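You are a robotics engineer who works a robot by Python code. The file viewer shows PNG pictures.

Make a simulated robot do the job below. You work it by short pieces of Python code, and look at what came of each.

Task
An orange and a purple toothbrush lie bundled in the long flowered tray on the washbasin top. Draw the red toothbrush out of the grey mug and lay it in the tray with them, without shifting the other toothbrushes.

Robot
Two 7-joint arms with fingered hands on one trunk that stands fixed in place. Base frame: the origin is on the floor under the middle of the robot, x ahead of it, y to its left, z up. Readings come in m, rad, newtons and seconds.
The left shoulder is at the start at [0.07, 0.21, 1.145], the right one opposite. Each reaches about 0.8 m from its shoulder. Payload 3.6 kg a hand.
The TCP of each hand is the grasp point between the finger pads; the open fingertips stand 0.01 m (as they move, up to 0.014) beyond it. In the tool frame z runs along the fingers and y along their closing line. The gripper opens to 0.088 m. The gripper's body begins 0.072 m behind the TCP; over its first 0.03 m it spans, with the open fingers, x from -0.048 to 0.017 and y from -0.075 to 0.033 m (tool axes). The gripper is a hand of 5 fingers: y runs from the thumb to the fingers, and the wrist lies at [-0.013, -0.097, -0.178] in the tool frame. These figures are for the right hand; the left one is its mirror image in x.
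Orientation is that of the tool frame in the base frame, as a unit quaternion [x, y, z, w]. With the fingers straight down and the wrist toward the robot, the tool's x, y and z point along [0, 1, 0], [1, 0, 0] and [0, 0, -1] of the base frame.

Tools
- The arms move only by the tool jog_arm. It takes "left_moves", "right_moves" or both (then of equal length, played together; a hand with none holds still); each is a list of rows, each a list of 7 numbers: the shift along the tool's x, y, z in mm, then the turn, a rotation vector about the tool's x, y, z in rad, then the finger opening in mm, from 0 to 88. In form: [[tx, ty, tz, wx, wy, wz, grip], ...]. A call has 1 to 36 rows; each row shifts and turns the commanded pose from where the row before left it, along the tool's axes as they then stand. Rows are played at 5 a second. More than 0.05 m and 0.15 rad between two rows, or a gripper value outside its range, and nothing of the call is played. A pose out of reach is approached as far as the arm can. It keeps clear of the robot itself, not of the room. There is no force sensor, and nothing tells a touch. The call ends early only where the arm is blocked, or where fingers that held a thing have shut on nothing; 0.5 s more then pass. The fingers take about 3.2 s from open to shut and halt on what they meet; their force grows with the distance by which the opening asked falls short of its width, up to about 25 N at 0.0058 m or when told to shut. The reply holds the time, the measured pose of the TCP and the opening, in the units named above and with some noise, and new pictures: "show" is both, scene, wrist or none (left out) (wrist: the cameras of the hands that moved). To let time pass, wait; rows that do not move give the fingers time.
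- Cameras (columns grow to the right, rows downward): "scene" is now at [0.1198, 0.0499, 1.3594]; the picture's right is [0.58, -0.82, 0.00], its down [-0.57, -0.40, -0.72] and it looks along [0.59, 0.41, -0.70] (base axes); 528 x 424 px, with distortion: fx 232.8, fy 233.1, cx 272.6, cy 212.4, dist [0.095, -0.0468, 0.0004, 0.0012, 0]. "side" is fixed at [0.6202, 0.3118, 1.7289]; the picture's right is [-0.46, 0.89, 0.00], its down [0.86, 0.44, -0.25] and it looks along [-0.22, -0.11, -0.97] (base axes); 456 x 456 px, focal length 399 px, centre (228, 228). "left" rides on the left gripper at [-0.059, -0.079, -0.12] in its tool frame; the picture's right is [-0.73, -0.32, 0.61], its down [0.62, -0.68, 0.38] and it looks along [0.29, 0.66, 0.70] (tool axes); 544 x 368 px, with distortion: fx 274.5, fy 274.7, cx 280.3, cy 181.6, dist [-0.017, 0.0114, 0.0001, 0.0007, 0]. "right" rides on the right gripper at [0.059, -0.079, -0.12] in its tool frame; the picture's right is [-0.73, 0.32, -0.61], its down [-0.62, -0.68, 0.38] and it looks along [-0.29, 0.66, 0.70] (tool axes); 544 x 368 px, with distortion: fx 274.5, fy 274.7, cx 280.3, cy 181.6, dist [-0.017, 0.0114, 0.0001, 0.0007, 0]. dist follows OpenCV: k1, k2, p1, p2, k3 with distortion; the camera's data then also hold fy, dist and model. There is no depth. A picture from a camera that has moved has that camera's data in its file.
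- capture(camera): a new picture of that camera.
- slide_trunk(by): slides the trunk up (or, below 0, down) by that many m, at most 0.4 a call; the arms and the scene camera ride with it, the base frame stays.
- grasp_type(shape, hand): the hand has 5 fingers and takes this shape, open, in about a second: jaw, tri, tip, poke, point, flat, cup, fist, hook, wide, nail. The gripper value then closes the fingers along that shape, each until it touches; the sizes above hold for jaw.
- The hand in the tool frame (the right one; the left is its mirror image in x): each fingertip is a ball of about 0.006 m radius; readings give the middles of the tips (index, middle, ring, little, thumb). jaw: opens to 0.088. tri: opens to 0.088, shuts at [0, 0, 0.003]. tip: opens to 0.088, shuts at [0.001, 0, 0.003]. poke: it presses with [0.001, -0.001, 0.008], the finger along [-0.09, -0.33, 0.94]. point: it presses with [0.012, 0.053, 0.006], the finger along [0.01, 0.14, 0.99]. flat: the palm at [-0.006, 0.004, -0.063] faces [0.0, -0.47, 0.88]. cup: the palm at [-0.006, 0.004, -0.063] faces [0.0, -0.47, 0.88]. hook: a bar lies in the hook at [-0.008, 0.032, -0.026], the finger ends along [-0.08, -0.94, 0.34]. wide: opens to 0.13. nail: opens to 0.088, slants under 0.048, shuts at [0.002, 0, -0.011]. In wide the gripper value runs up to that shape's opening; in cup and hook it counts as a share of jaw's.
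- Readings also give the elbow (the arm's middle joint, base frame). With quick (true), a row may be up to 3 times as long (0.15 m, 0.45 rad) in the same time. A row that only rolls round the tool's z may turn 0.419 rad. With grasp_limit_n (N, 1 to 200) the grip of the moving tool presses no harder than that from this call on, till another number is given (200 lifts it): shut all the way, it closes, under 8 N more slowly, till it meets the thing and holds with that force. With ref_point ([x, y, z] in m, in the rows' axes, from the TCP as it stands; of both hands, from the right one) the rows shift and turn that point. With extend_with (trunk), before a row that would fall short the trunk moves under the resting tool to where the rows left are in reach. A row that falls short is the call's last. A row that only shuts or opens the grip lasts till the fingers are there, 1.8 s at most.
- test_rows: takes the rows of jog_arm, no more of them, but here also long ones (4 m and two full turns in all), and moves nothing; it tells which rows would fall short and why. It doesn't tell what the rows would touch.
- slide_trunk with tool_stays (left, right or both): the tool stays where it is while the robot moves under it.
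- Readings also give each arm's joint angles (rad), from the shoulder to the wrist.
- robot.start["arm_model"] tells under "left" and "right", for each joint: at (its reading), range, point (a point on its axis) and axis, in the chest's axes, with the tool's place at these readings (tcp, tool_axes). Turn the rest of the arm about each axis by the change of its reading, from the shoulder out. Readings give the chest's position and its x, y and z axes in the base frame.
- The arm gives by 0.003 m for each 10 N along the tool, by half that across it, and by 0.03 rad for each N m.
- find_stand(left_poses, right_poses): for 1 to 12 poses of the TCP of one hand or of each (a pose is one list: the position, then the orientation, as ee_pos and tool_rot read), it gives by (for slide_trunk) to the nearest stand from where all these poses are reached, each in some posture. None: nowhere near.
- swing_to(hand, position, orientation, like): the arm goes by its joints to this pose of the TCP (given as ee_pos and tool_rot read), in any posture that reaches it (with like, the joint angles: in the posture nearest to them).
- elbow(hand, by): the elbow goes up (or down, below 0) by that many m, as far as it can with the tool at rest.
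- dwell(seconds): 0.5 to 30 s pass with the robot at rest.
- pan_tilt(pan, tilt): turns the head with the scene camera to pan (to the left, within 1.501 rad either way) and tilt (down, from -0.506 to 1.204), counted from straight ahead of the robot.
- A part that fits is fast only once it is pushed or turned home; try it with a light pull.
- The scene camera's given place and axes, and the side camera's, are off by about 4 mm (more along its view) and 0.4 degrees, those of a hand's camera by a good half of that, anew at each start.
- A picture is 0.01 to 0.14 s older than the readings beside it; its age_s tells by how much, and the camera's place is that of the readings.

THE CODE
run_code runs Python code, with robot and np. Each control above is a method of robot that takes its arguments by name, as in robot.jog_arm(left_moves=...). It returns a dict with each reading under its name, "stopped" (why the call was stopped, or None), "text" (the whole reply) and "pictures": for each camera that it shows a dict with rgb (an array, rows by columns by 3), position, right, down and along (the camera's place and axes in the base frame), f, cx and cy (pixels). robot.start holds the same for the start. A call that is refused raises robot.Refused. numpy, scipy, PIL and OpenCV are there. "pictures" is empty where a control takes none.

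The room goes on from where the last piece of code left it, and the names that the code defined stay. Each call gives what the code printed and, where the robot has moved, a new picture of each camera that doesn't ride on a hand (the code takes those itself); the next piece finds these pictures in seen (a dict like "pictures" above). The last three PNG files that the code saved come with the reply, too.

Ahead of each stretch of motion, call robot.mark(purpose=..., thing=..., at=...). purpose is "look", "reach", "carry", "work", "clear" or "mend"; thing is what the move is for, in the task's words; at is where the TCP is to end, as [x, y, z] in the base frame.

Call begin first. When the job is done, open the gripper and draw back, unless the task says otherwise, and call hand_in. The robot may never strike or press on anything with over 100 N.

Request:
begin()

```text
The code runs in /workdir/runs/start0.
t: 0.0
left_ee_pos: [0.3066, 0.4256, 1.1067]
left_tool_rot: [0.707, 0.707, 0.0, 0.0]
left_opening: 0.0874
left_shape: jaw
left_fingertips: [[-0.0045, 0.0499, 0.002], [0.0094, 0.0502, 0.0023], [0.0229, 0.0506, 0.0004], [0.0365, 0.0482, -0.0155], [0.0007, -0.0502, 0.0008]]
left_joint angles: [1.087, 2.271, -0.787, 2.293, 1.946, -1.016, 0.194]
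left_elbow: [-0.0828, 0.4577, 1.2488]
right_ee_pos: [0.4547, 0.0477, 1.1096]
right_tool_rot: [0.707, 0.707, -0.001, -0.001]
right_opening: 0.0876
right_shape: jaw
right_fingertips: [[0.0054, 0.0487, 0.0015], [-0.0097, 0.0506, 0.0031], [-0.0227, 0.05, 0.0003], [-0.036, 0.0481, -0.0158], [-0.0008, -0.0508, 0.0017]]
right_joint angles: [2.36, 0.199, -1.901, 1.871, -1.522, 1.243, -1.499]
right_elbow: [0.2921, -0.2449, 1.3562]
trunk travel left (down, up): [-0.681, 0.259]
chest position: [0.0024, 0.002, 1.1458]
chest axes: [[1.0, 0.0, -0.0014], [0.0, 1.0, -0.0015], [0.0014, 0.0015, 1.0]]
head pan, tilt: [0.613, 0.766]
at 0 s; pictures: scene, side
```

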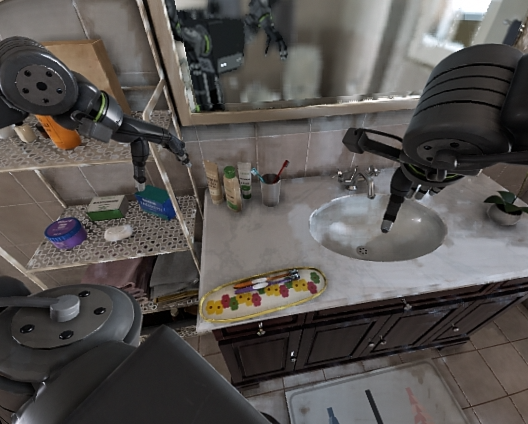

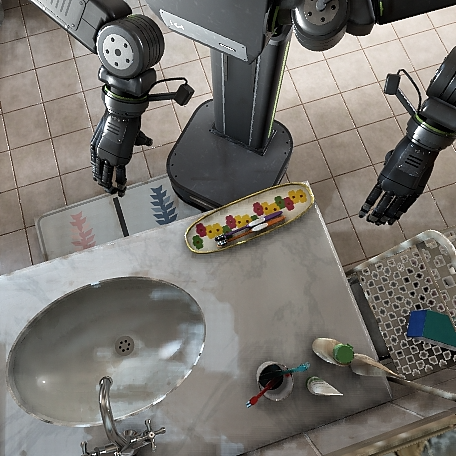

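```python
from PIL import Image
import cv2
print(robot.start.keys())
P=robot.start['pictures']
for k,v in P.items():
    print(k,{a:b for a,b in v.items() if a!='rgb'})
def crop(p,box,s,name):
    im=Image.fromarray(p['rgb'] if isinstance(p,dict) else p).crop(box)
    im=im.resize((im.width*s,im.height*s),Image.BICUBIC); im.save(name)
crop(P['scene'],(190,130,340,330),6,'a.png')
crop(P['side'],(220,320,380,430),7,'b.png')
crop(P['side'],(170,170,330,270),7,'c.png')
print(robot.start['arm_model'])
```

```text
dict_keys(['stopped', 'text', 't', 'left_ee_pos', 'left_tool_rot', 'left_opening', 'left_shape', 'left_fingertips', 'left_joint angles', 'left_elbow', 'right_ee_pos', 'right_tool_rot', 'right_opening', 'right_shape', 'right_fingertips', 'right_joint angles', 'right_elbow', 'trunk travel left (down, up)', 'chest position', 'chest axes', 'head pan, tilt', 'pictures', 'arm_model'])
scene {'position': array([0.1198, 0.0499, 1.3594]), 'right': array([ 5.752e-01, -8.180e-01,  5.000e-04]), 'down': array([-0.5684, -0.4001, -0.7189]), 'along': array([ 0.5883,  0.4133, -0.6951]), 'f': 232.8, 'cx': 272.6, 'cy': 212.4, 'fy': 233.1, 'dist': array([ 0.095 , -0.0468,  0.0004,  0.0012,  0.    ]), 'model': 'radial', 'age_s': 0.029}
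right {'position': array([0.3753, 0.1065, 1.2279]), 'right': array([ 0.3227, -0.725 ,  0.6084]), 'down': array([-0.6822, -0.6237, -0.3815]), 'along': array([ 0.6561, -0.292 , -0.6959]), 'f': 274.5, 'cx': 280.3, 'cy': 181.6, 'fy': 274.7, 'dist': array([-0.017 ,  0.0114,  0.0001,  0.0007,  0.    ]), 'model': 'radial', 'age_s': 0.03}
left {'position': array([0.2259, 0.3669, 1.2265]), 'right': array([-0.3223, -0.7272, -0.606 ]), 'down': array([-0.6825,  0.6222, -0.3836]), 'along': array([ 0.656 ,  0.29  , -0.6968]), 'f': 274.5, 'cx': 280.3, 'cy': 181.6, 'fy': 274.7, 'dist': array([-0.017 ,  0.0114,  0.0001,  0.0007,  0.    ]), 'model': 'radial', 'age_s': 0.03}
side {'position': array([0.6202, 0.3118, 1.7289]), 'right': array([-0.4574,  0.8892,  0.    ]), 'down': array([ 0.8615,  0.4432, -0.2479]), 'along': array([-0.2204, -0.1134, -0.9688]), 'f': 398.9, 'cx': 228.0, 'cy': 228.0, 'age_s': 0.019}
{'left': {'at': [1.08699, 2.2712, -0.78662, 2.29301, 1.94622, -1.01596, 0.19356], 'range': [[-1.15192, 2.96706], [-0.40143, 2.56563], [-2.56563, 2.56563], [0.03491, 2.51327], [-2.86234, 2.86234], [-1.41372, 1.41372], [-3.00197, 3.00197]], 'point': [[0.0684, 0.1406, 0.0005], [0.0684, 0.2085, 0.0006], [0.0159, 0.2789, 0.0282], [-0.0832, 0.4562, 0.1036], [0.0115, 0.4665, 0.1251], [0.2062, 0.4342, 0.1415], [0.2393, 0.4343, 0.0977]], 'axis': [[0.0, -1.0, -0.0015], [0.464, -0.0014, 0.8858], [0.5709, -0.7642, -0.3002], [0.1498, 0.4565, -0.877], [-0.9831, 0.1631, -0.083], [-0.1528, -0.9811, -0.1187], [-0.6036, -0.0025, 0.7973]], 'slides': [False, False, False, False, False, False, False], 'tcp': [0.3034, 0.4221, -0.0361], 'tool_axes': [[-0.0006, 1.0, 0.0026], [1.0, 0.0006, 0.0022], [0.0022, 0.0026, -1.0]]}, 'right': {'at': [2.35916, 0.19879, -1.90136, 1.87134, -1.52263, 1.2418, -1.49976], 'range':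 [[-1.15192, 2.96706], [-0.40143, 2.56563], [-2.56563, 2.56563], [0.03491, 2.51327], [-2.86234, 2.86234], [-1.41372, 1.41372], [-3.00197, 3.00197]], 'point': [[0.0684, -0.1441, 0.0], [0.0684, -0.212, -0.0001], [0.1319, -0.2303, 0.064], [0.2907, -0.2459, 0.2107], [0.3262, -0.1554, 0.2016], [0.3542, 0.0316, 0.1429], [0.3873, 0.0317, 0.0991]], 'axis': [[0.0, -1.0, -0.0015], [0.7102, 0.0011, -0.704], [0.6901, -0.1985, 0.6959], [-0.6266, 0.317, 0.7119], [0.1414, 0.9446, -0.2962], [-0.7956, -0.0696, -0.6018], [0.6032, 0.0016, -0.7976]], 'slides': [False, False, False, False, False, False, False], 'tcp': [0.4514, 0.0446, -0.0347], 'tool_axes': [[0.0001, 1.0, 0.0021], [1.0, -0.0001, 0.0017], [0.0017, 0.0021, -1.0]]}}
at 0 s; pictures: a.png, b.png, c.png
```

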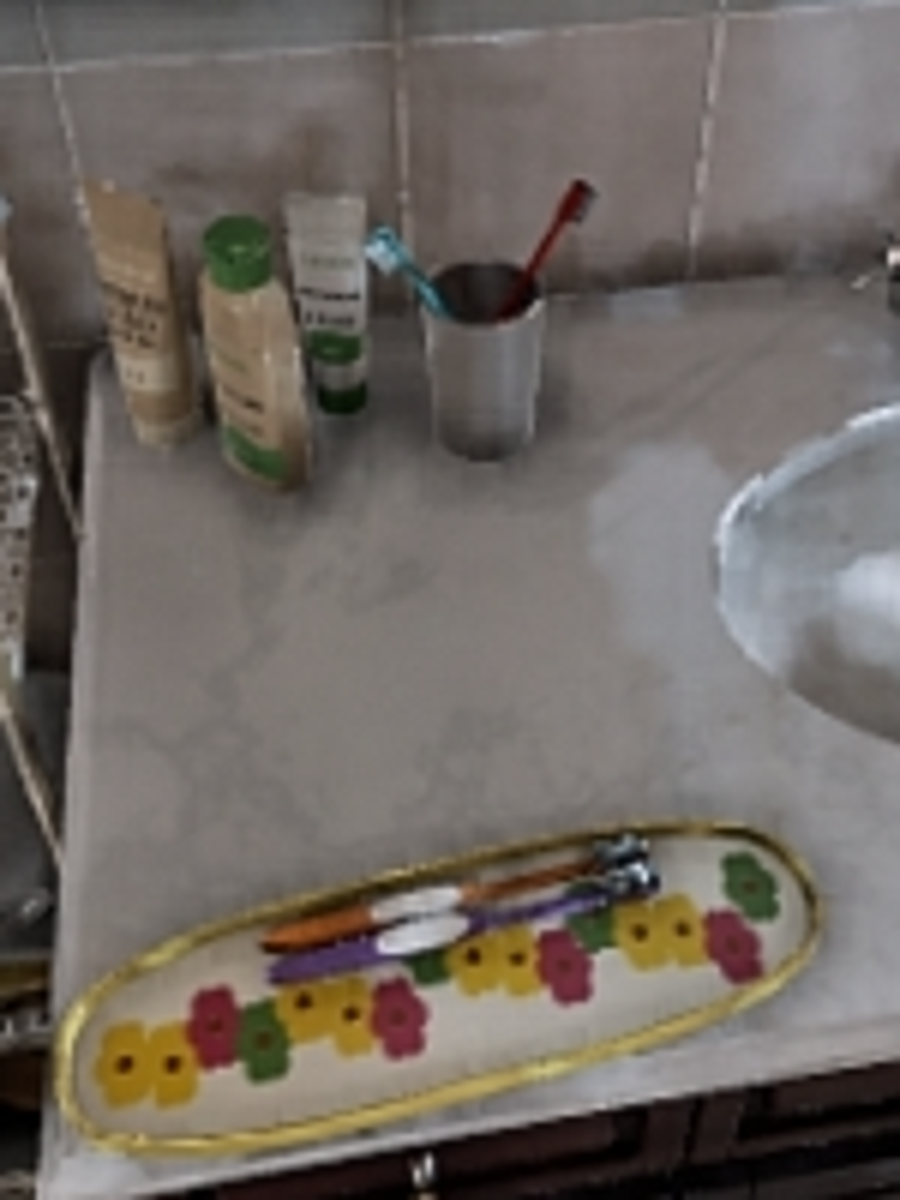

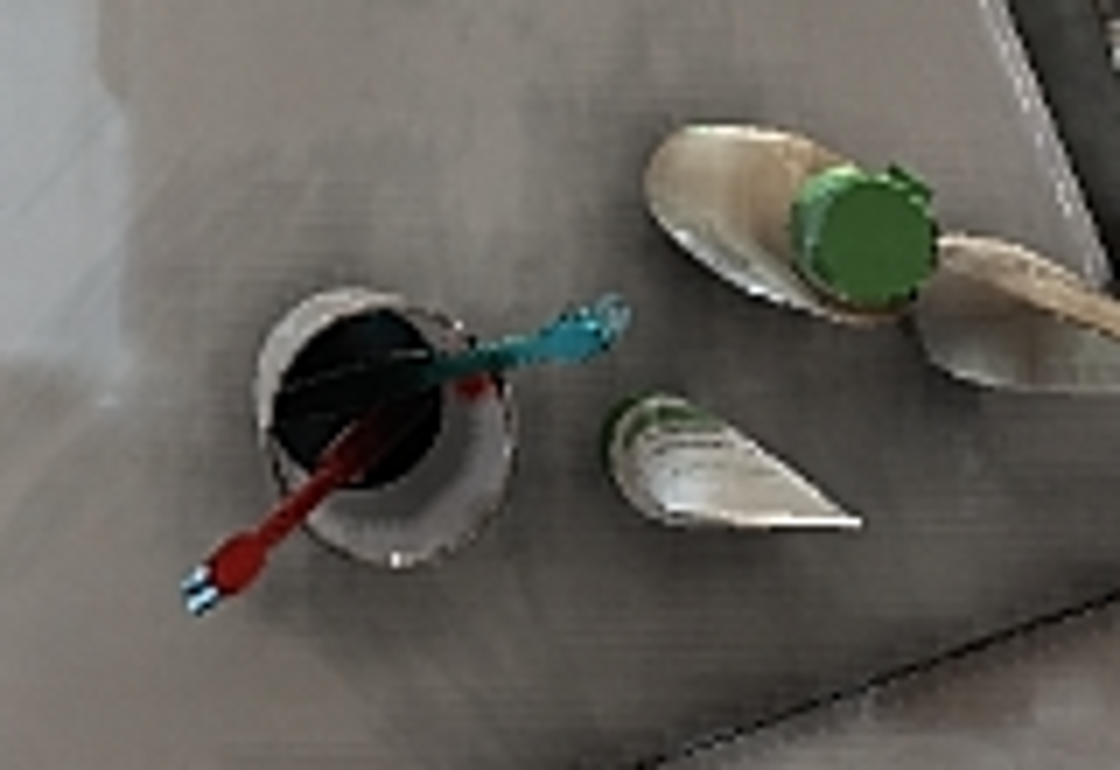

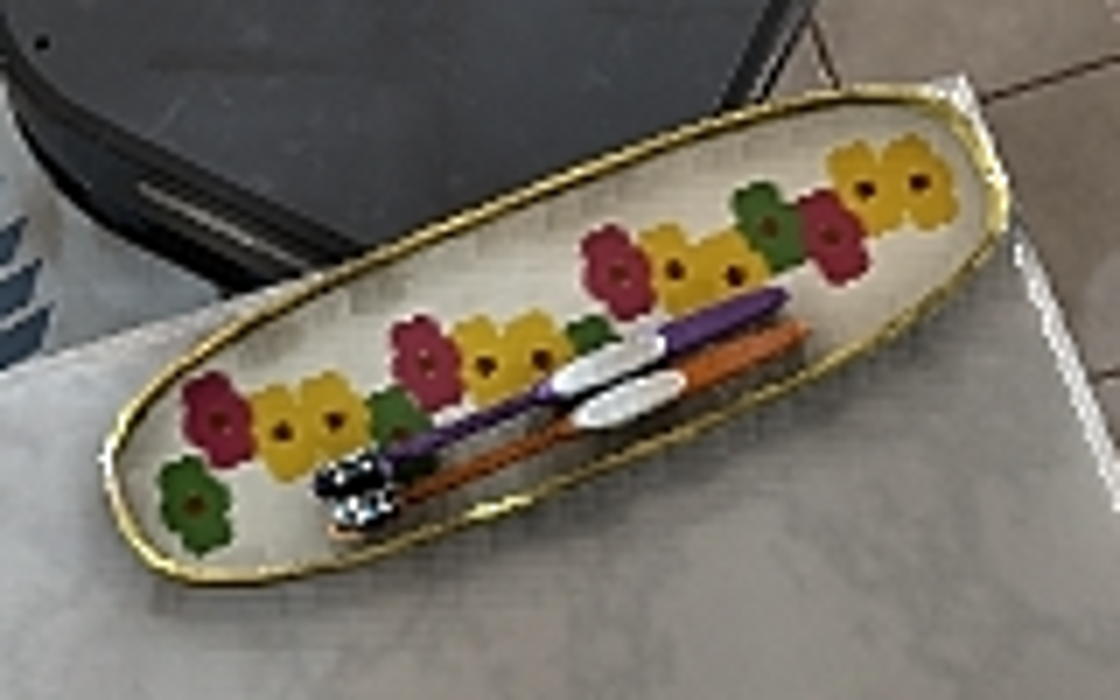

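```python
def ray(p,u,v):
    K=np.array([[p['f'],0,p['cx']],[0,p.get('fy',p['f']),p['cy']],[0,0,1]])
    d=p.get('dist',None)
    xy=cv2.undistortPoints(np.array([[[u,v]]],float),K,np.array(d) if d is not None else None)[0,0]
    r=xy[0]*np.array(p['right'])+xy[1]*np.array(p['down'])+np.array(p['along'])
    return np.array(p['position']),r/np.linalg.norm(r)
def proj(p,X):
    X=np.atleast_2d(X)-p['position']
    c=np.stack([X@p['right'],X@p['down'],X@p['along']],1)
    K=np.array([[p['f'],0,p['cx']],[0,p.get('fy',p['f']),p['cy']],[0,0,1]])
    d=p.get('dist',None)
    uv,_=cv2.projectPoints(c,np.zeros(3),np.zeros(3),K,np.array(d) if d is not None else None)
    return uv[:,0]
def tri(*obs):
    A=np.zeros((3,3));b=np.zeros(3);R=[]
    for p,u,v in obs:
        o,r=ray(p,u,v);M=np.eye(3)-np.outer(r,r);A+=M;b+=M@o;R.append((o,M))
    X=np.linalg.solve(A,b)
    return X.round(4),[round(float(np.linalg.norm(M@(X-o))),4) for o,M in R]
def onz(p,u,v,z):
    o,r=ray(p,u,v);return (o+r*(z-o[2])/r[2]).round(4)
S=lambda x,y:(P['scene'],190+x/6-.5,130+y/6-.5)
B=lambda x,y:(P['side'],220+x/7-.5,320+y/7-.5)
C=lambda x,y:(P['side'],170+x/7-.5,170+y/7-.5)
print('red tip',tri(S(580,185),B(195,595)))
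print('teal tip',tri(S(375,235),B(615,315)))
print('flower g',tri(S(750,885),C(196,503)))
print('flower y',tri(S(126,1063),C(918,181)))
print('flower y',tri(S(173,1063),C(866,188)))
print('flower y',tri(S(475,957),C(542,357)))
print('flower y',tri(S(682,929),C(284,431)))
print('purple end',tri(S(270,972),C(788,295)))
print('orange end',tri(S(262,942),C(808,330)))
print('green cap',tri(S(237,235),B(875,240)))
print('mug rim c',tri(S(485,292),B(392,443)))
Image.fromarray(P['right']['rgb']).resize((1088,736),Image.BICUBIC).save('a.png')
Image.fromarray(P['left']['rgb']).resize((1088,736),Image.BICUBIC).save('b.png')
Image.fromarray(P['scene']['rgb']).resize((1056,848),Image.BICUBIC).save('c.png')
```

```text
red tip (array([0.7202, 0.4092, 0.9313]), [0.005, 0.005])
teal tip (array([0.6076, 0.4741, 0.9346]), [0.0002, 0.0002])
flower g (array([0.4676, 0.1513, 0.7801]), [0.0013, 0.0013])
flower y (array([0.2455, 0.3251, 0.7814]), [0.0014, 0.0014])
flower y (array([0.2564, 0.3095, 0.781 ]), [0.0011, 0.0011])
flower y (array([0.3656, 0.2343, 0.7802]), [0.0008, 0.0008])
flower y (array([0.4307, 0.1662, 0.7794]), [0.0012, 0.0012])
purple end (array([0.307 , 0.3016, 0.7854]), [0.0008, 0.0008])
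orange end (array([0.3154, 0.3135, 0.7857]), [0.001, 0.001])
green cap (array([0.558 , 0.5274, 0.9407]), [0.0003, 0.0003])
mug rim c (array([0.6676, 0.4441, 0.8745]), [0.0004, 0.0004])
at 0 s; pictures: a.png, b.png, c.png
```

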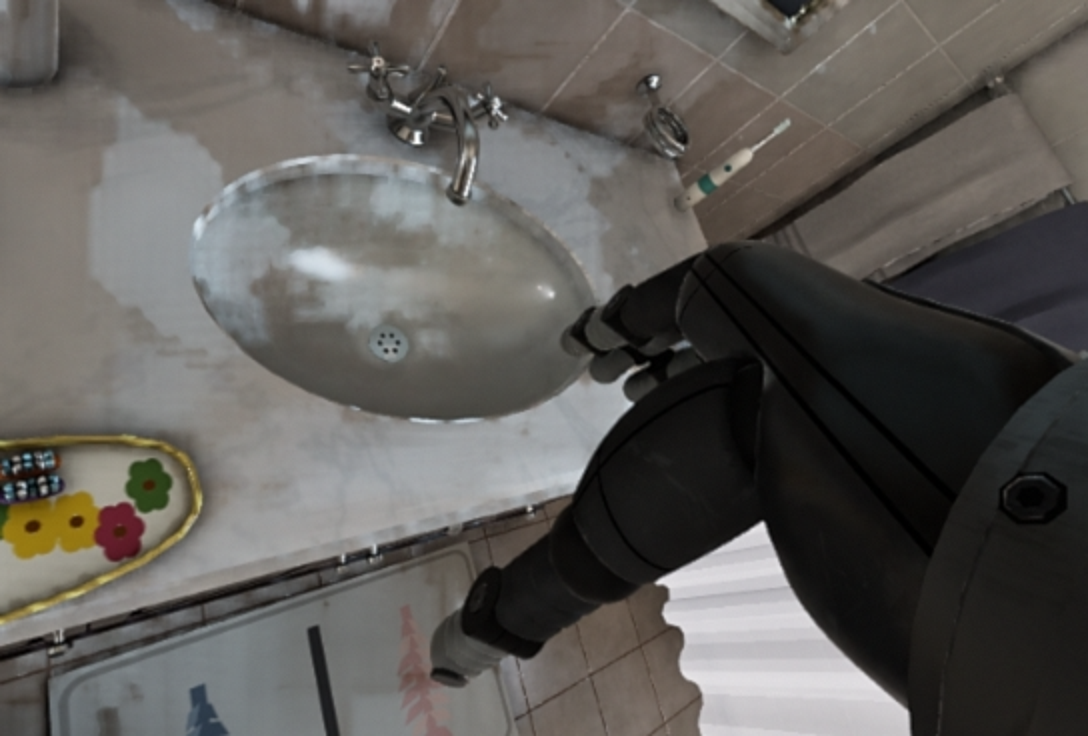

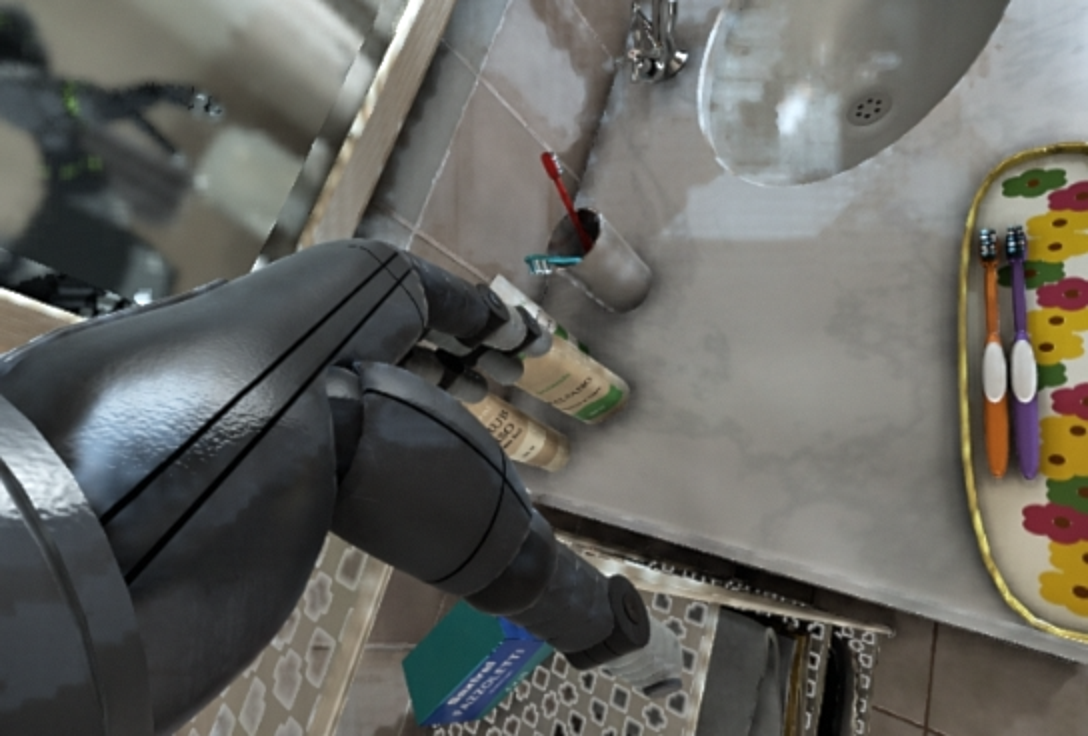

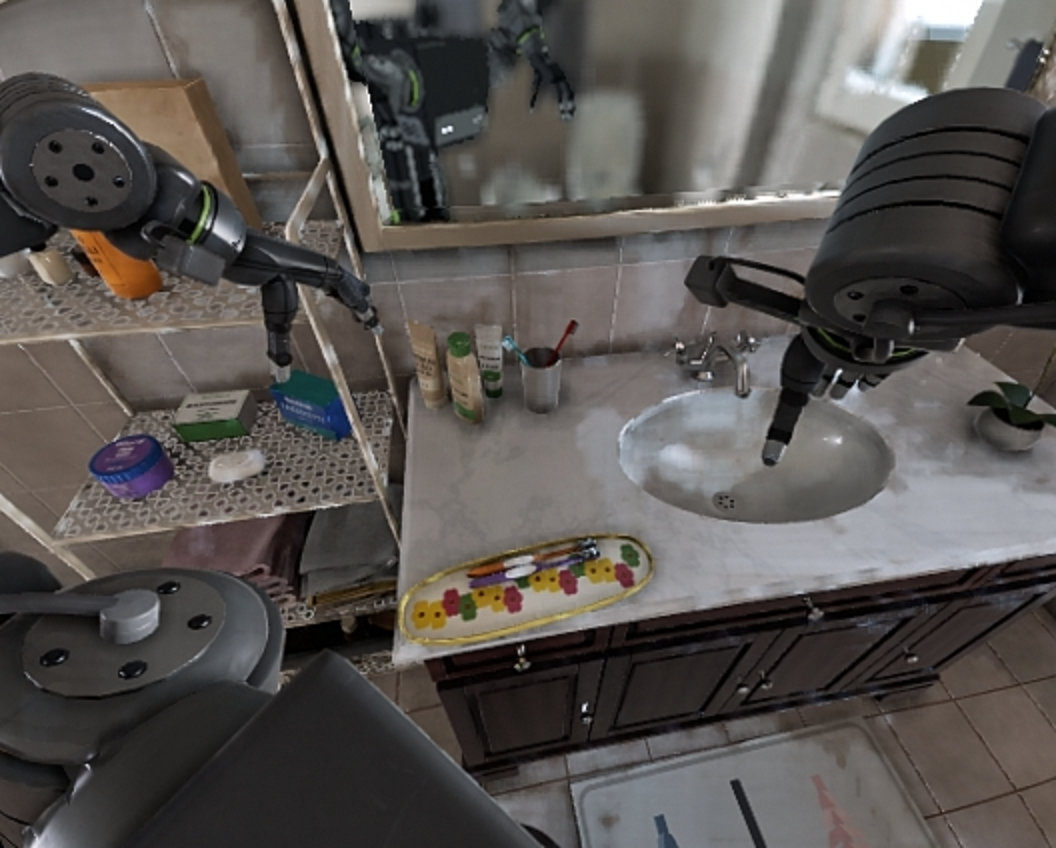

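```python
def avg(cam,n=6):
    ps=[robot.capture(camera=cam)['pictures'][cam] for _ in range(n)]
    p=dict(ps[0]); p['rgb']=np.mean([q['rgb'].astype(float) for q in ps],0).clip(0,255).astype(np.uint8)
    for k in ['position','right','down','along']:
        p[k]=np.mean([q[k] for q in ps],0)
    return p
A={c:avg(c) for c in ['scene','side','left']}
def crop(p,box,s,name,g=1.0):
    a=p['rgb'] if isinstance(p,dict) else p
    a=(255*(a/255.)**g).astype(np.uint8)
    im=Image.fromarray(a).crop(box)
    im=im.resize((im.width*s,im.height*s),Image.BICUBIC); im.save(name)
crop(A['scene'],(240,150,310,215),14,'a.png',.75)
crop(A['side'],(235,350,320,420),12,'b.png',.65)
crop(A['left'],(250,65,340,165),10,'c.png',.75)
print(A['left']['position'],P['left']['position'])
```

```text
[0.2259 0.3669 1.2265] [0.2259 0.3669 1.2265]
at 0 s; pictures: a.png, b.png, c.png
```

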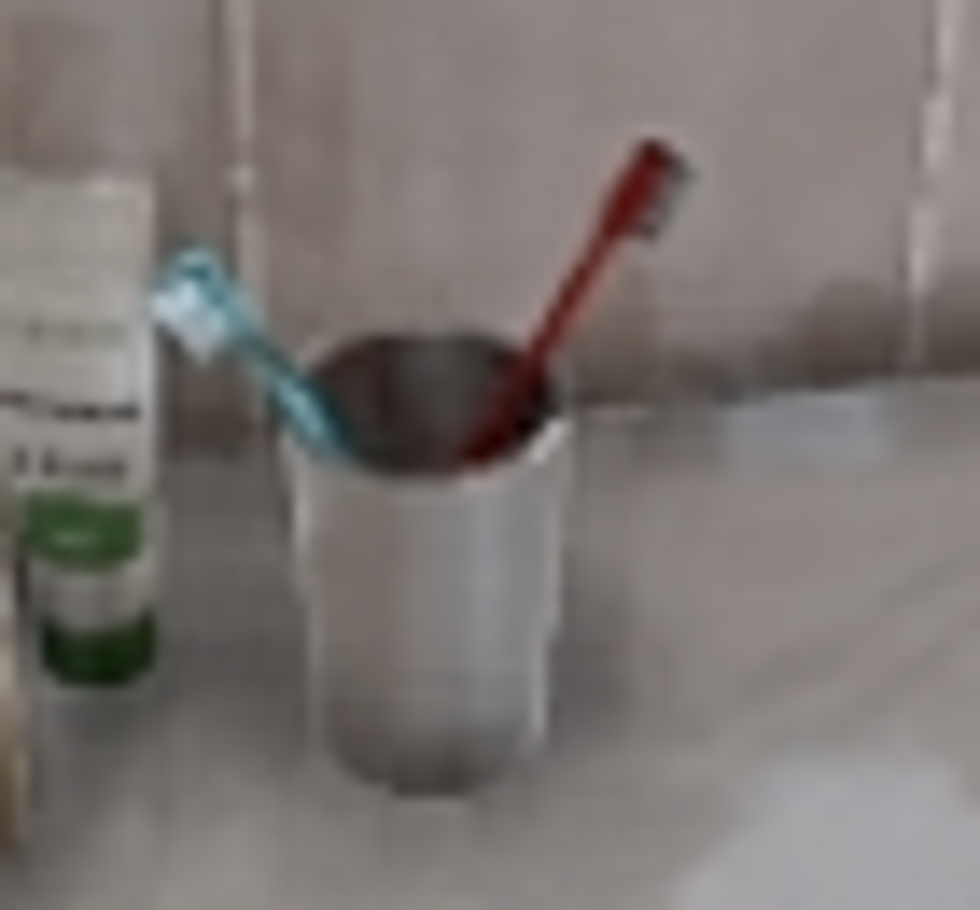

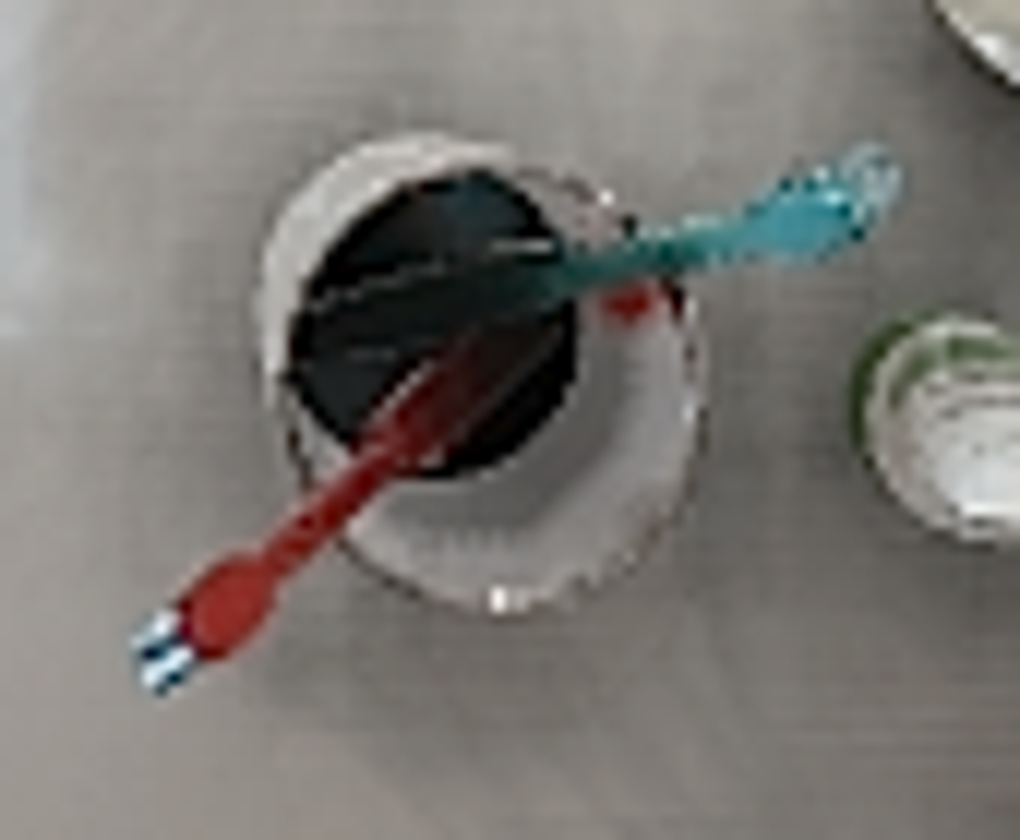

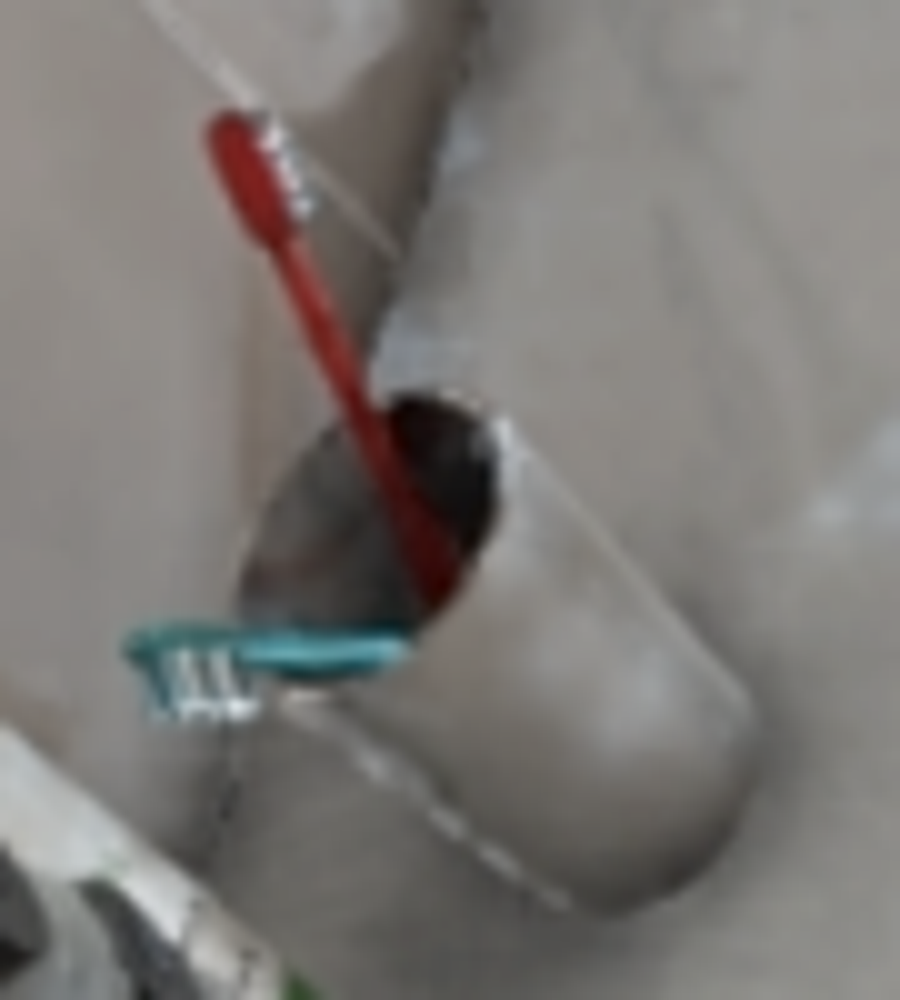

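```python
S=lambda x,y:(A['scene'],240+x/14-.5,150+y/14-.5)
B=lambda x,y:(A['side'],235+x/12-.5,350+y/12-.5)
L=lambda x,y:(A['left'],250+x/10-.5,65+y/10-.5)
print('tip',tri(S(657,143),B(195,635),L(225,115)))
print('head base',tri(S(612,232),B(265,578),L(280,245)))
print('teal tip',tri(S(195,250),B(850,195),L(125,650)))
print('rim c',tri(S(428,403),B(493,388),L(368,535)))
def plane(a,b):
    o,r1=ray(*a);o,r2=ray(*b);n=np.cross(r1,r2);n/=np.linalg.norm(n);return n,n@o
def line(*pl):
    N=np.array([p[0] for p in pl]);d=np.array([p[1] for p in pl])
    u,s,vt=np.linalg.svd(N);dr=vt[-1];dr*=np.sign(dr[2])
    out=[]
    for z in [0.78,0.8,0.85,0.875,0.9,0.92,0.945]:
        xy,res,_,_=np.linalg.lstsq(N[:,:2],d-N[:,2]*z,rcond=None)
        print(z,xy.round(4),(N@[*xy,z]-d).round(4))
    print(dr,s)
    return dr
dr=line(plane(S(612,232),S(480,455)),plane(B(265,578),B(470,375)),plane(L(280,245),L(440,595)))
dt=line(plane(S(240,340),S(335,455)),plane(B(750,235),B(560,280)),plane(L(230,645),L(400,652)))
# wall / counter
for uv in [(310,429),(380,405),(391,401),(309,181),(170,222),(0,278)]:
    print(uv,onz(A['side'],*uv,0.776))
```

```text
tip (array([0.7139, 0.4069, 0.9431]), [0.0052, 0.0014, 0.0045])
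head base (array([0.7051, 0.4152, 0.9197]), [0.0043, 0.0012, 0.004])
teal tip (array([0.6116, 0.4708, 0.9431]), [0.0037, 0.001, 0.0042])
rim c (array([0.6649, 0.4403, 0.8829]), [0.0054, 0.0017, 0.0051])
0.78 [0.6452 0.4636] [ 0.0007  0.0009 -0.0016]
0.8 [0.6543 0.4566] [ 0.0006  0.0008 -0.0014]
0.85 [0.6771 0.4393] [ 0.0004  0.0005 -0.0008]
0.875 [0.6885 0.4306] [ 0.0002  0.0003 -0.0005]
0.9 [0.6999 0.4219] [ 0.0001  0.0001 -0.0002]
0.92 [0.709 0.415] [-0.     -0.      0.0001]
0.945 [0.7204 0.4063] [-0.0002 -0.0002  0.0003]
[ 0.39547585 -0.30126702  0.86766182] [1.67142348 0.45407208 0.01273164]
0.78 [0.6838 0.4152] [-0.0047  0.0018  0.0043]
0.8 [0.6747 0.4223] [-0.0048  0.0018  0.0044]
0.85 [0.652  0.4398] [-0.005   0.0019  0.0046]
0.875 [0.6406 0.4486] [-0.0052  0.0019  0.0047]
0.9 [0.6292 0.4574] [-0.0053  0.002   0.0048]
0.92 [0.6201 0.4644] [-0.0054  0.002   0.0049]
0.945 [0.6088 0.4732] [-0.0055  0.0021  0.005 ]
[-0.39417202  0.30456446  0.86710375] [1.42084316 0.99053871 0.00614614]
(310, 429) [0.7245 0.5668 0.776 ]
(380, 405) [0.6092 0.6846 0.776 ]
(391, 401) [0.5904 0.7033 0.776 ]
(309, 181) [0.1995 0.327  0.776 ]
(170, 222) [0.4555 0.0656 0.776 ]
(0, 278) [ 0.7622 -0.2277  0.776 ]
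at 0 s; pictures: none, as the robot has not moved
```

```python
crop(A['scene'],(192,255,335,330),8,'a.png',.85)
crop(A['side'],(178,175,322,260),8,'b.png',.85)
crop(A['left'],(464,60,544,330),4,'c.png',.85)
```

```text
at 0 s; pictures: a.png, b.png, c.png
```

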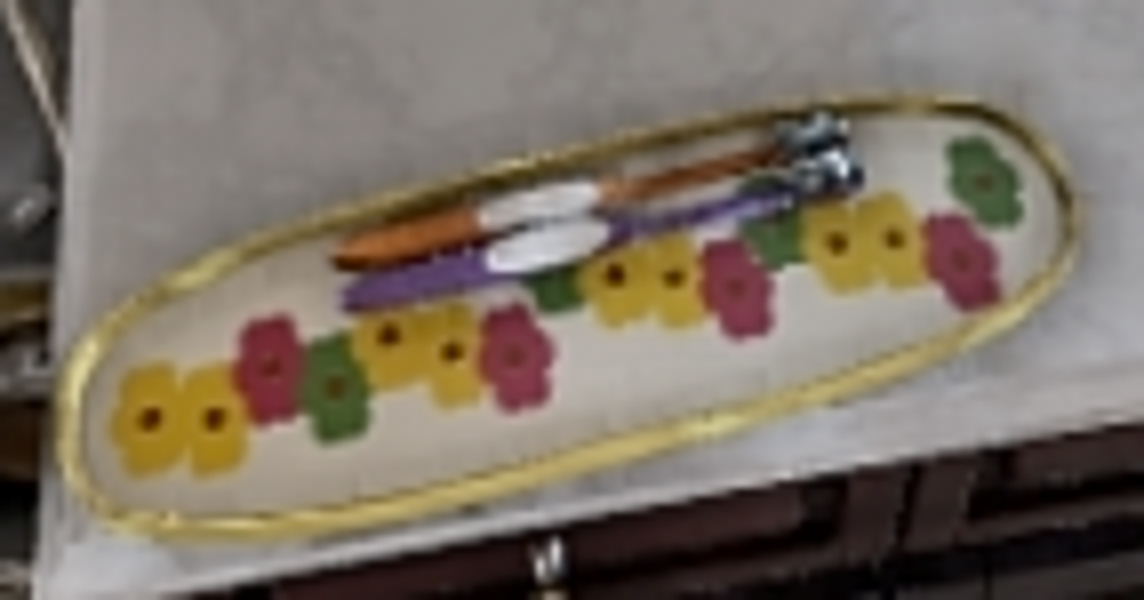

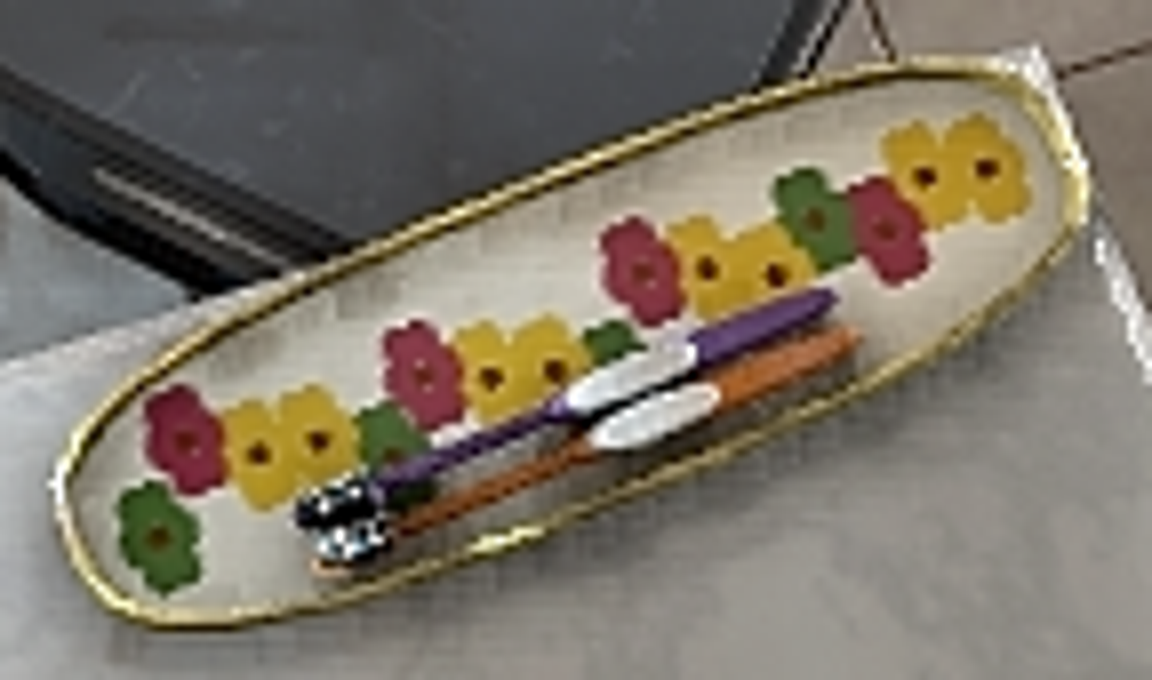

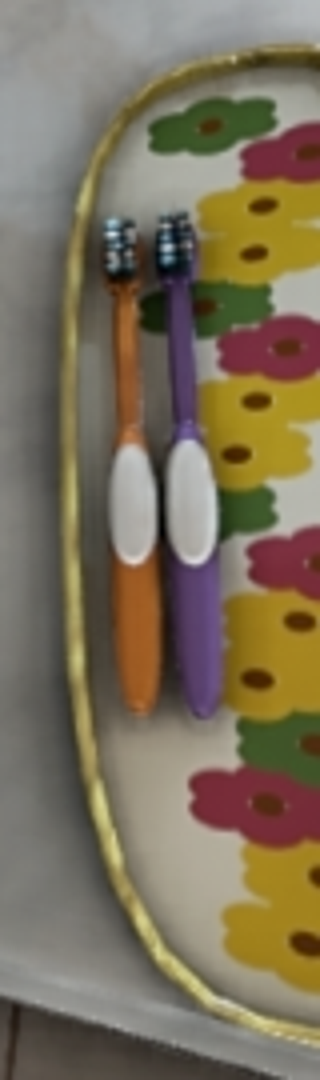

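```python
from scipy.spatial.transform import Rotation as Rot
from scipy.optimize import least_squares
A['right']=avg('right')
s2=lambda x,y:('scene',192+x/8-.5,255+y/8-.5)
b2=lambda x,y:('side',178+x/8-.5,175+y/8-.5)
l2=lambda x,y:('left',464+x/4-.5,60+y/4-.5)
r2=lambda x,y:('right',x/2-.5,y/2-.5)
s1=lambda x,y:('scene',)+S(x,y)[1:]
b1=lambda x,y:('side',)+B(x,y)[1:]
l1=lambda x,y:('left',)+L(x,y)[1:]
M={
'fg':[s2(984,181),b2(158,536),l2(210,126),r2(149,485)],
'fp':[s2(961,260),b2(186,440),l2(309,153),r2(119,531)],
'fy1':[s2(894,239),b2(259,453),l2(263,205),r2(77,521)],
'fy2':[s2(837,243),b2(318,440),l2(254,253),r2(32,526)],
'fp2':[s2(737,287),b2(423,374),l2(287,347)],
'fy3':[s2(674,277),b2(492,376),l2(257,401)],
'fy4':[s2(615,274),b2(554,369),l2(237,454)],
'fy5':[s2(453,351),b2(707,268),l2(300,621)],
'fy6':[s2(389,335),b2(776,273),l2(257,679)],
'fp3':[s2(270,367),b2(886,229),l2(267,804)],
'fy7':[s2(214,418),b2(925,176),l2(305,943)],
'pend':[s2(340,298),b2(838,296),l2(203,718)],
'oend':[s2(332,254),b2(860,337),l2(139,716)],
'tip':[s1(657,143),b1(195,635),l1(225,115)],
'hb':[s1(612,232),b1(265,578),l1(280,245)],
'ttip':[s1(195,250),b1(850,195),l1(125,650)],
'rim':[s1(428,403),b1(493,388),l1(368,535)],
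'drain':[('scene',725/2-.5,501/2-.5),('side',124.5,346),('left',869/2-.5,108/2-.5),r2(389,343)],
}
def adj(p,x):
    q=dict(p);R=Rot.from_rotvec(x[3:]).as_matrix()
    q['position']=p['position']+x[:3]
    for k in ['right','down','along']: q[k]=R@p[k]
    return q
cams=['scene','side','left','right'];names=list(M)
X0=np.array([tri(*[(A[c],u,v) for c,u,v in M[n]])[0] for n in names])
def res(x):
    r=[];Cs={}
    for i,c in enumerate(cams):
        xi=x[6*i:6*i+6];Cs[c]=adj(A[c],xi);k=1 if i<2 else .6
        r+=list(xi[:3]/(0.003*k))+list(xi[3:]/(0.005*k))
    X=x[24:].reshape(-1,3)
    for n,Xn in zip(names,X):
        for c,u,v in M[n]: r+=list((proj(Cs[c],Xn)[0]-[u,v])/(0.3 if n[0]=='f' else .6))
    return np.array(r)
sol=least_squares(res,np.r_[np.zeros(24),X0.ravel()],x_scale=0.001)
print(sol.x[:24].reshape(4,6).round(4),sol.cost)
for n,Xn in zip(names,sol.x[24:].reshape(-1,3)):print(n,Xn.round(4))
AC={c:adj(A[c],sol.x[6*i:6*i+6]) for i,c in enumerate(cams)}
CORR={c:sol.x[6*i:6*i+6] for i,c in enumerate(cams)}
g=lambda t:(AC[t[0]],t[1],t[2])
dr=line(plane(g(s1(612,232)),g(s1(480,455))),plane(g(b1(265,578)),g(b1(470,375))),plane(g(l1(280,245)),g(l1(440,595))))
dt=line(plane(g(s1(240,340)),g(s1(335,455))),plane(g(b1(750,235)),g(b1(560,280))),plane(g(l1(230,645)),g(l1(400,652))))
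print('phead',tri(g(s2(862,178)),g(b2(297,522)),g(l2(176,222))))
```

```text
[[ 0.0026  0.0011  0.0114 -0.0012  0.004   0.0002]
 [ 0.0002 -0.0031  0.0023  0.0023  0.0043 -0.0094]
 [ 0.001  -0.0017 -0.0065  0.     -0.0028  0.0022]
 [-0.002   0.0024  0.0016  0.0031 -0.0002  0.002 ]] 249.7665792306606
fg [0.4653 0.1525 0.7925]
fp [0.4352 0.1459 0.7925]
fy1 [0.4293 0.1669 0.7926]
fy2 [0.417  0.1814 0.7929]
fp2 [0.3844 0.2005 0.7936]
fy3 [0.3751 0.219  0.7942]
fy4 [0.3646 0.2351 0.7945]
fy5 [0.3148 0.262  0.7954]
fy6 [0.3071 0.2818 0.7963]
fp3 [0.2788 0.3052 0.7965]
fy7 [0.2508 0.3193 0.7763]
pend [0.3049 0.3005 0.7999]
oend [0.3139 0.3125 0.8003]
tip [0.7123 0.4053 0.9455]
hb [0.7029 0.4139 0.9227]
ttip [0.6095 0.4697 0.9458]
rim [0.663  0.4386 0.8868]
drain [0.7738 0.085  0.6311]
0.78 [0.6354 0.4644] [-0.0002 -0.0003  0.0005]
0.8 [0.6444 0.4575] [-0.0003 -0.0004  0.0006]
0.85 [0.6667 0.44  ] [-0.0005 -0.0006  0.0011]
0.875 [0.6779 0.4313] [-0.0006 -0.0007  0.0013]
0.9 [0.6891 0.4226] [-0.0007 -0.0009  0.0015]
0.92 [0.698  0.4157] [-0.0008 -0.001   0.0017]
0.945 [0.7092 0.4069] [-0.0009 -0.0011  0.0019]
[ 0.38901944 -0.30315071  0.86992156] [1.67023954 0.45848835 0.00939811]
0.78 [0.6838 0.4125] [-0.0016  0.0006  0.0015]
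0.8 [0.6748 0.4196] [-0.0017  0.0006  0.0015]
0.85 [0.6524 0.4374] [-0.0019  0.0007  0.0017]
0.875 [0.6411 0.4463] [-0.002   0.0007  0.0018]
0.9 [0.6299 0.4553] [-0.0021  0.0008  0.0019]
0.92 [0.6209 0.4624] [-0.0021  0.0008  0.002 ]
0.945 [0.6097 0.4713] [-0.0022  0.0008  0.002 ]
[-0.38943339  0.30949711  0.86749823] [1.42322003 0.98712807 0.00478624]
phead (array([0.4421, 0.1867, 0.7935]), [0.0004, 0.0008, 0.0009])
at 0 s; pictures: none, as the robot has not moved
```

```python
M['fy7']=[s2(151,418),b2(987,167),l2(305,943)]
X0=np.array([tri(*[(A[c],u,v) for c,u,v in M[n]])[0] for n in names])
sol=least_squares(res,np.r_[np.zeros(24),X0.ravel()],x_scale=0.001)
print(sol.x[:24].reshape(4,6).round(4),sol.cost)
PT={}
for n,Xn in zip(names,sol.x[24:].reshape(-1,3)):print(n,Xn.round(4));PT[n]=Xn
AC={c:adj(A[c],sol.x[6*i:6*i+6]) for i,c in enumerate(cams)}
CORR={c:sol.x[6*i:6*i+6] for i,c in enumerate(cams)}
dr=line(plane(g(s1(612,232)),g(s1(480,455))),plane(g(b1(265,578)),g(b1(470,375))),plane(g(l1(280,245)),g(l1(440,595))))
dt=line(plane(g(s1(240,340)),g(s1(335,455))),plane(g(b1(750,235)),g(b1(560,280))),plane(g(l1(230,645)),g(l1(400,652))))
print('phead',tri(g(s2(862,178)),g(b2(297,522)),g(l2(176,222))))
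# rim: side outline, height by agreement with scene outline
rim_b=[(60,490),(85,430),(150,365),(250,300),(400,237),(550,177),(700,120),(820,80),(920,65),(1000,75),(1050,120),(1080,190),(1055,255),(950,340),(800,412),(650,477),(500,541),(350,596),(200,623),(130,610),(80,555)]
rim_s=[(70,420),(90,350),(200,275),(350,213),(520,165),(700,125),(900,101),(980,110),(1040,155),(1072,215),(1040,290),(950,345),(830,390),(700,428),(550,468),(400,505),(250,527),(130,520),(80,480)]
def dpoly(p,Q):
    Q2=np.roll(Q,-1,0);d=Q2-Q;t=np.clip(((p-Q)*d).sum(1)/(d*d).sum(1),0,1);return np.linalg.norm(Q+t[:,None]*d-p,axis=1).min()
for z in np.arange(0.78,0.82,0.004):
    Qb=np.array([onz(*g(b2(*q)),z) for q in rim_b]);Qs=np.array([onz(*g(s2(*q)),z) for q in rim_s])
    print(round(z,3),np.mean([dpoly(p,Qb) for p in Qs]).round(4))
```

```text
[[-0.0011 -0.0005  0.0032 -0.0012 -0.0054 -0.0015]
 [-0.0002  0.0003  0.     -0.0019  0.0017 -0.0033]
 [ 0.0014 -0.0003 -0.002   0.0018  0.0024 -0.0001]
 [-0.001   0.0004  0.0009  0.0011 -0.0008  0.0025]] 16.445294536519995
fg [0.4675 0.1501 0.787 ]
fp [0.4371 0.1434 0.787 ]
fy1 [0.4312 0.1646 0.7869]
fy2 [0.4187 0.1793 0.7871]
fp2 [0.3861 0.1984 0.787 ]
fy3 [0.3768 0.2171 0.7872]
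fy4 [0.3662 0.2334 0.7873]
fy5 [0.3156 0.2607 0.7872]
fy6 [0.3078 0.2808 0.7877]
fp3 [0.279  0.3047 0.7872]
fy7 [0.2467 0.3242 0.7869]
pend [0.3057 0.3    0.7911]
oend [0.3149 0.3122 0.7916]
tip [0.7135 0.4055 0.9452]
hb [0.7042 0.4141 0.9222]
ttip [0.6106 0.4698 0.9458]
rim [0.6644 0.4388 0.886 ]
drain [0.7788 0.0824 0.6244]
0.78 [0.6423 0.4629] [ 0.001   0.0012 -0.0021]
0.8 [0.6513 0.456 ] [ 0.0008  0.0011 -0.0018]
0.85 [0.6739 0.4387] [ 0.0005  0.0007 -0.0011]
0.875 [0.6851 0.43  ] [ 0.0003  0.0004 -0.0008]
0.9 [0.6964 0.4214] [ 0.0002  0.0002 -0.0004]
0.92 [0.7054 0.4145] [ 0.0001  0.0001 -0.0001]
0.945 [0.7167 0.4058] [-0.0001 -0.0001  0.0002]
[ 0.39225069 -0.30104909  0.86920012] [1.67070603 0.45662443 0.01534531]
0.78 [0.6848 0.413 ] [-0.0007  0.0002  0.0006]
0.8 [0.6757 0.4201] [-0.0009  0.0003  0.0008]
0.85 [0.653  0.4378] [-0.0014  0.0005  0.0013]
0.875 [0.6416 0.4466] [-0.0016  0.0006  0.0015]
0.9 [0.6303 0.4555] [-0.0019  0.0007  0.0017]
0.92 [0.6212 0.4626] [-0.0021  0.0008  0.0019]
0.945 [0.6099 0.4714] [-0.0024  0.0009  0.0022]
[-0.39336091  0.30685287  0.86666516] [1.42118656 0.98998417 0.01265318]
phead (array([0.4443, 0.1846, 0.7877]), [0.0004, 0.0008, 0.0008])
0.78 0.0071
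0.784 0.0045
0.788 0.0019
0.792 0.0009
0.796 0.0032
0.8 0.0057
0.804 0.0081
0.808 0.0105
0.812 0.013
0.816 0.0155
at 0 s; pictures: none, as the robot has not moved
```

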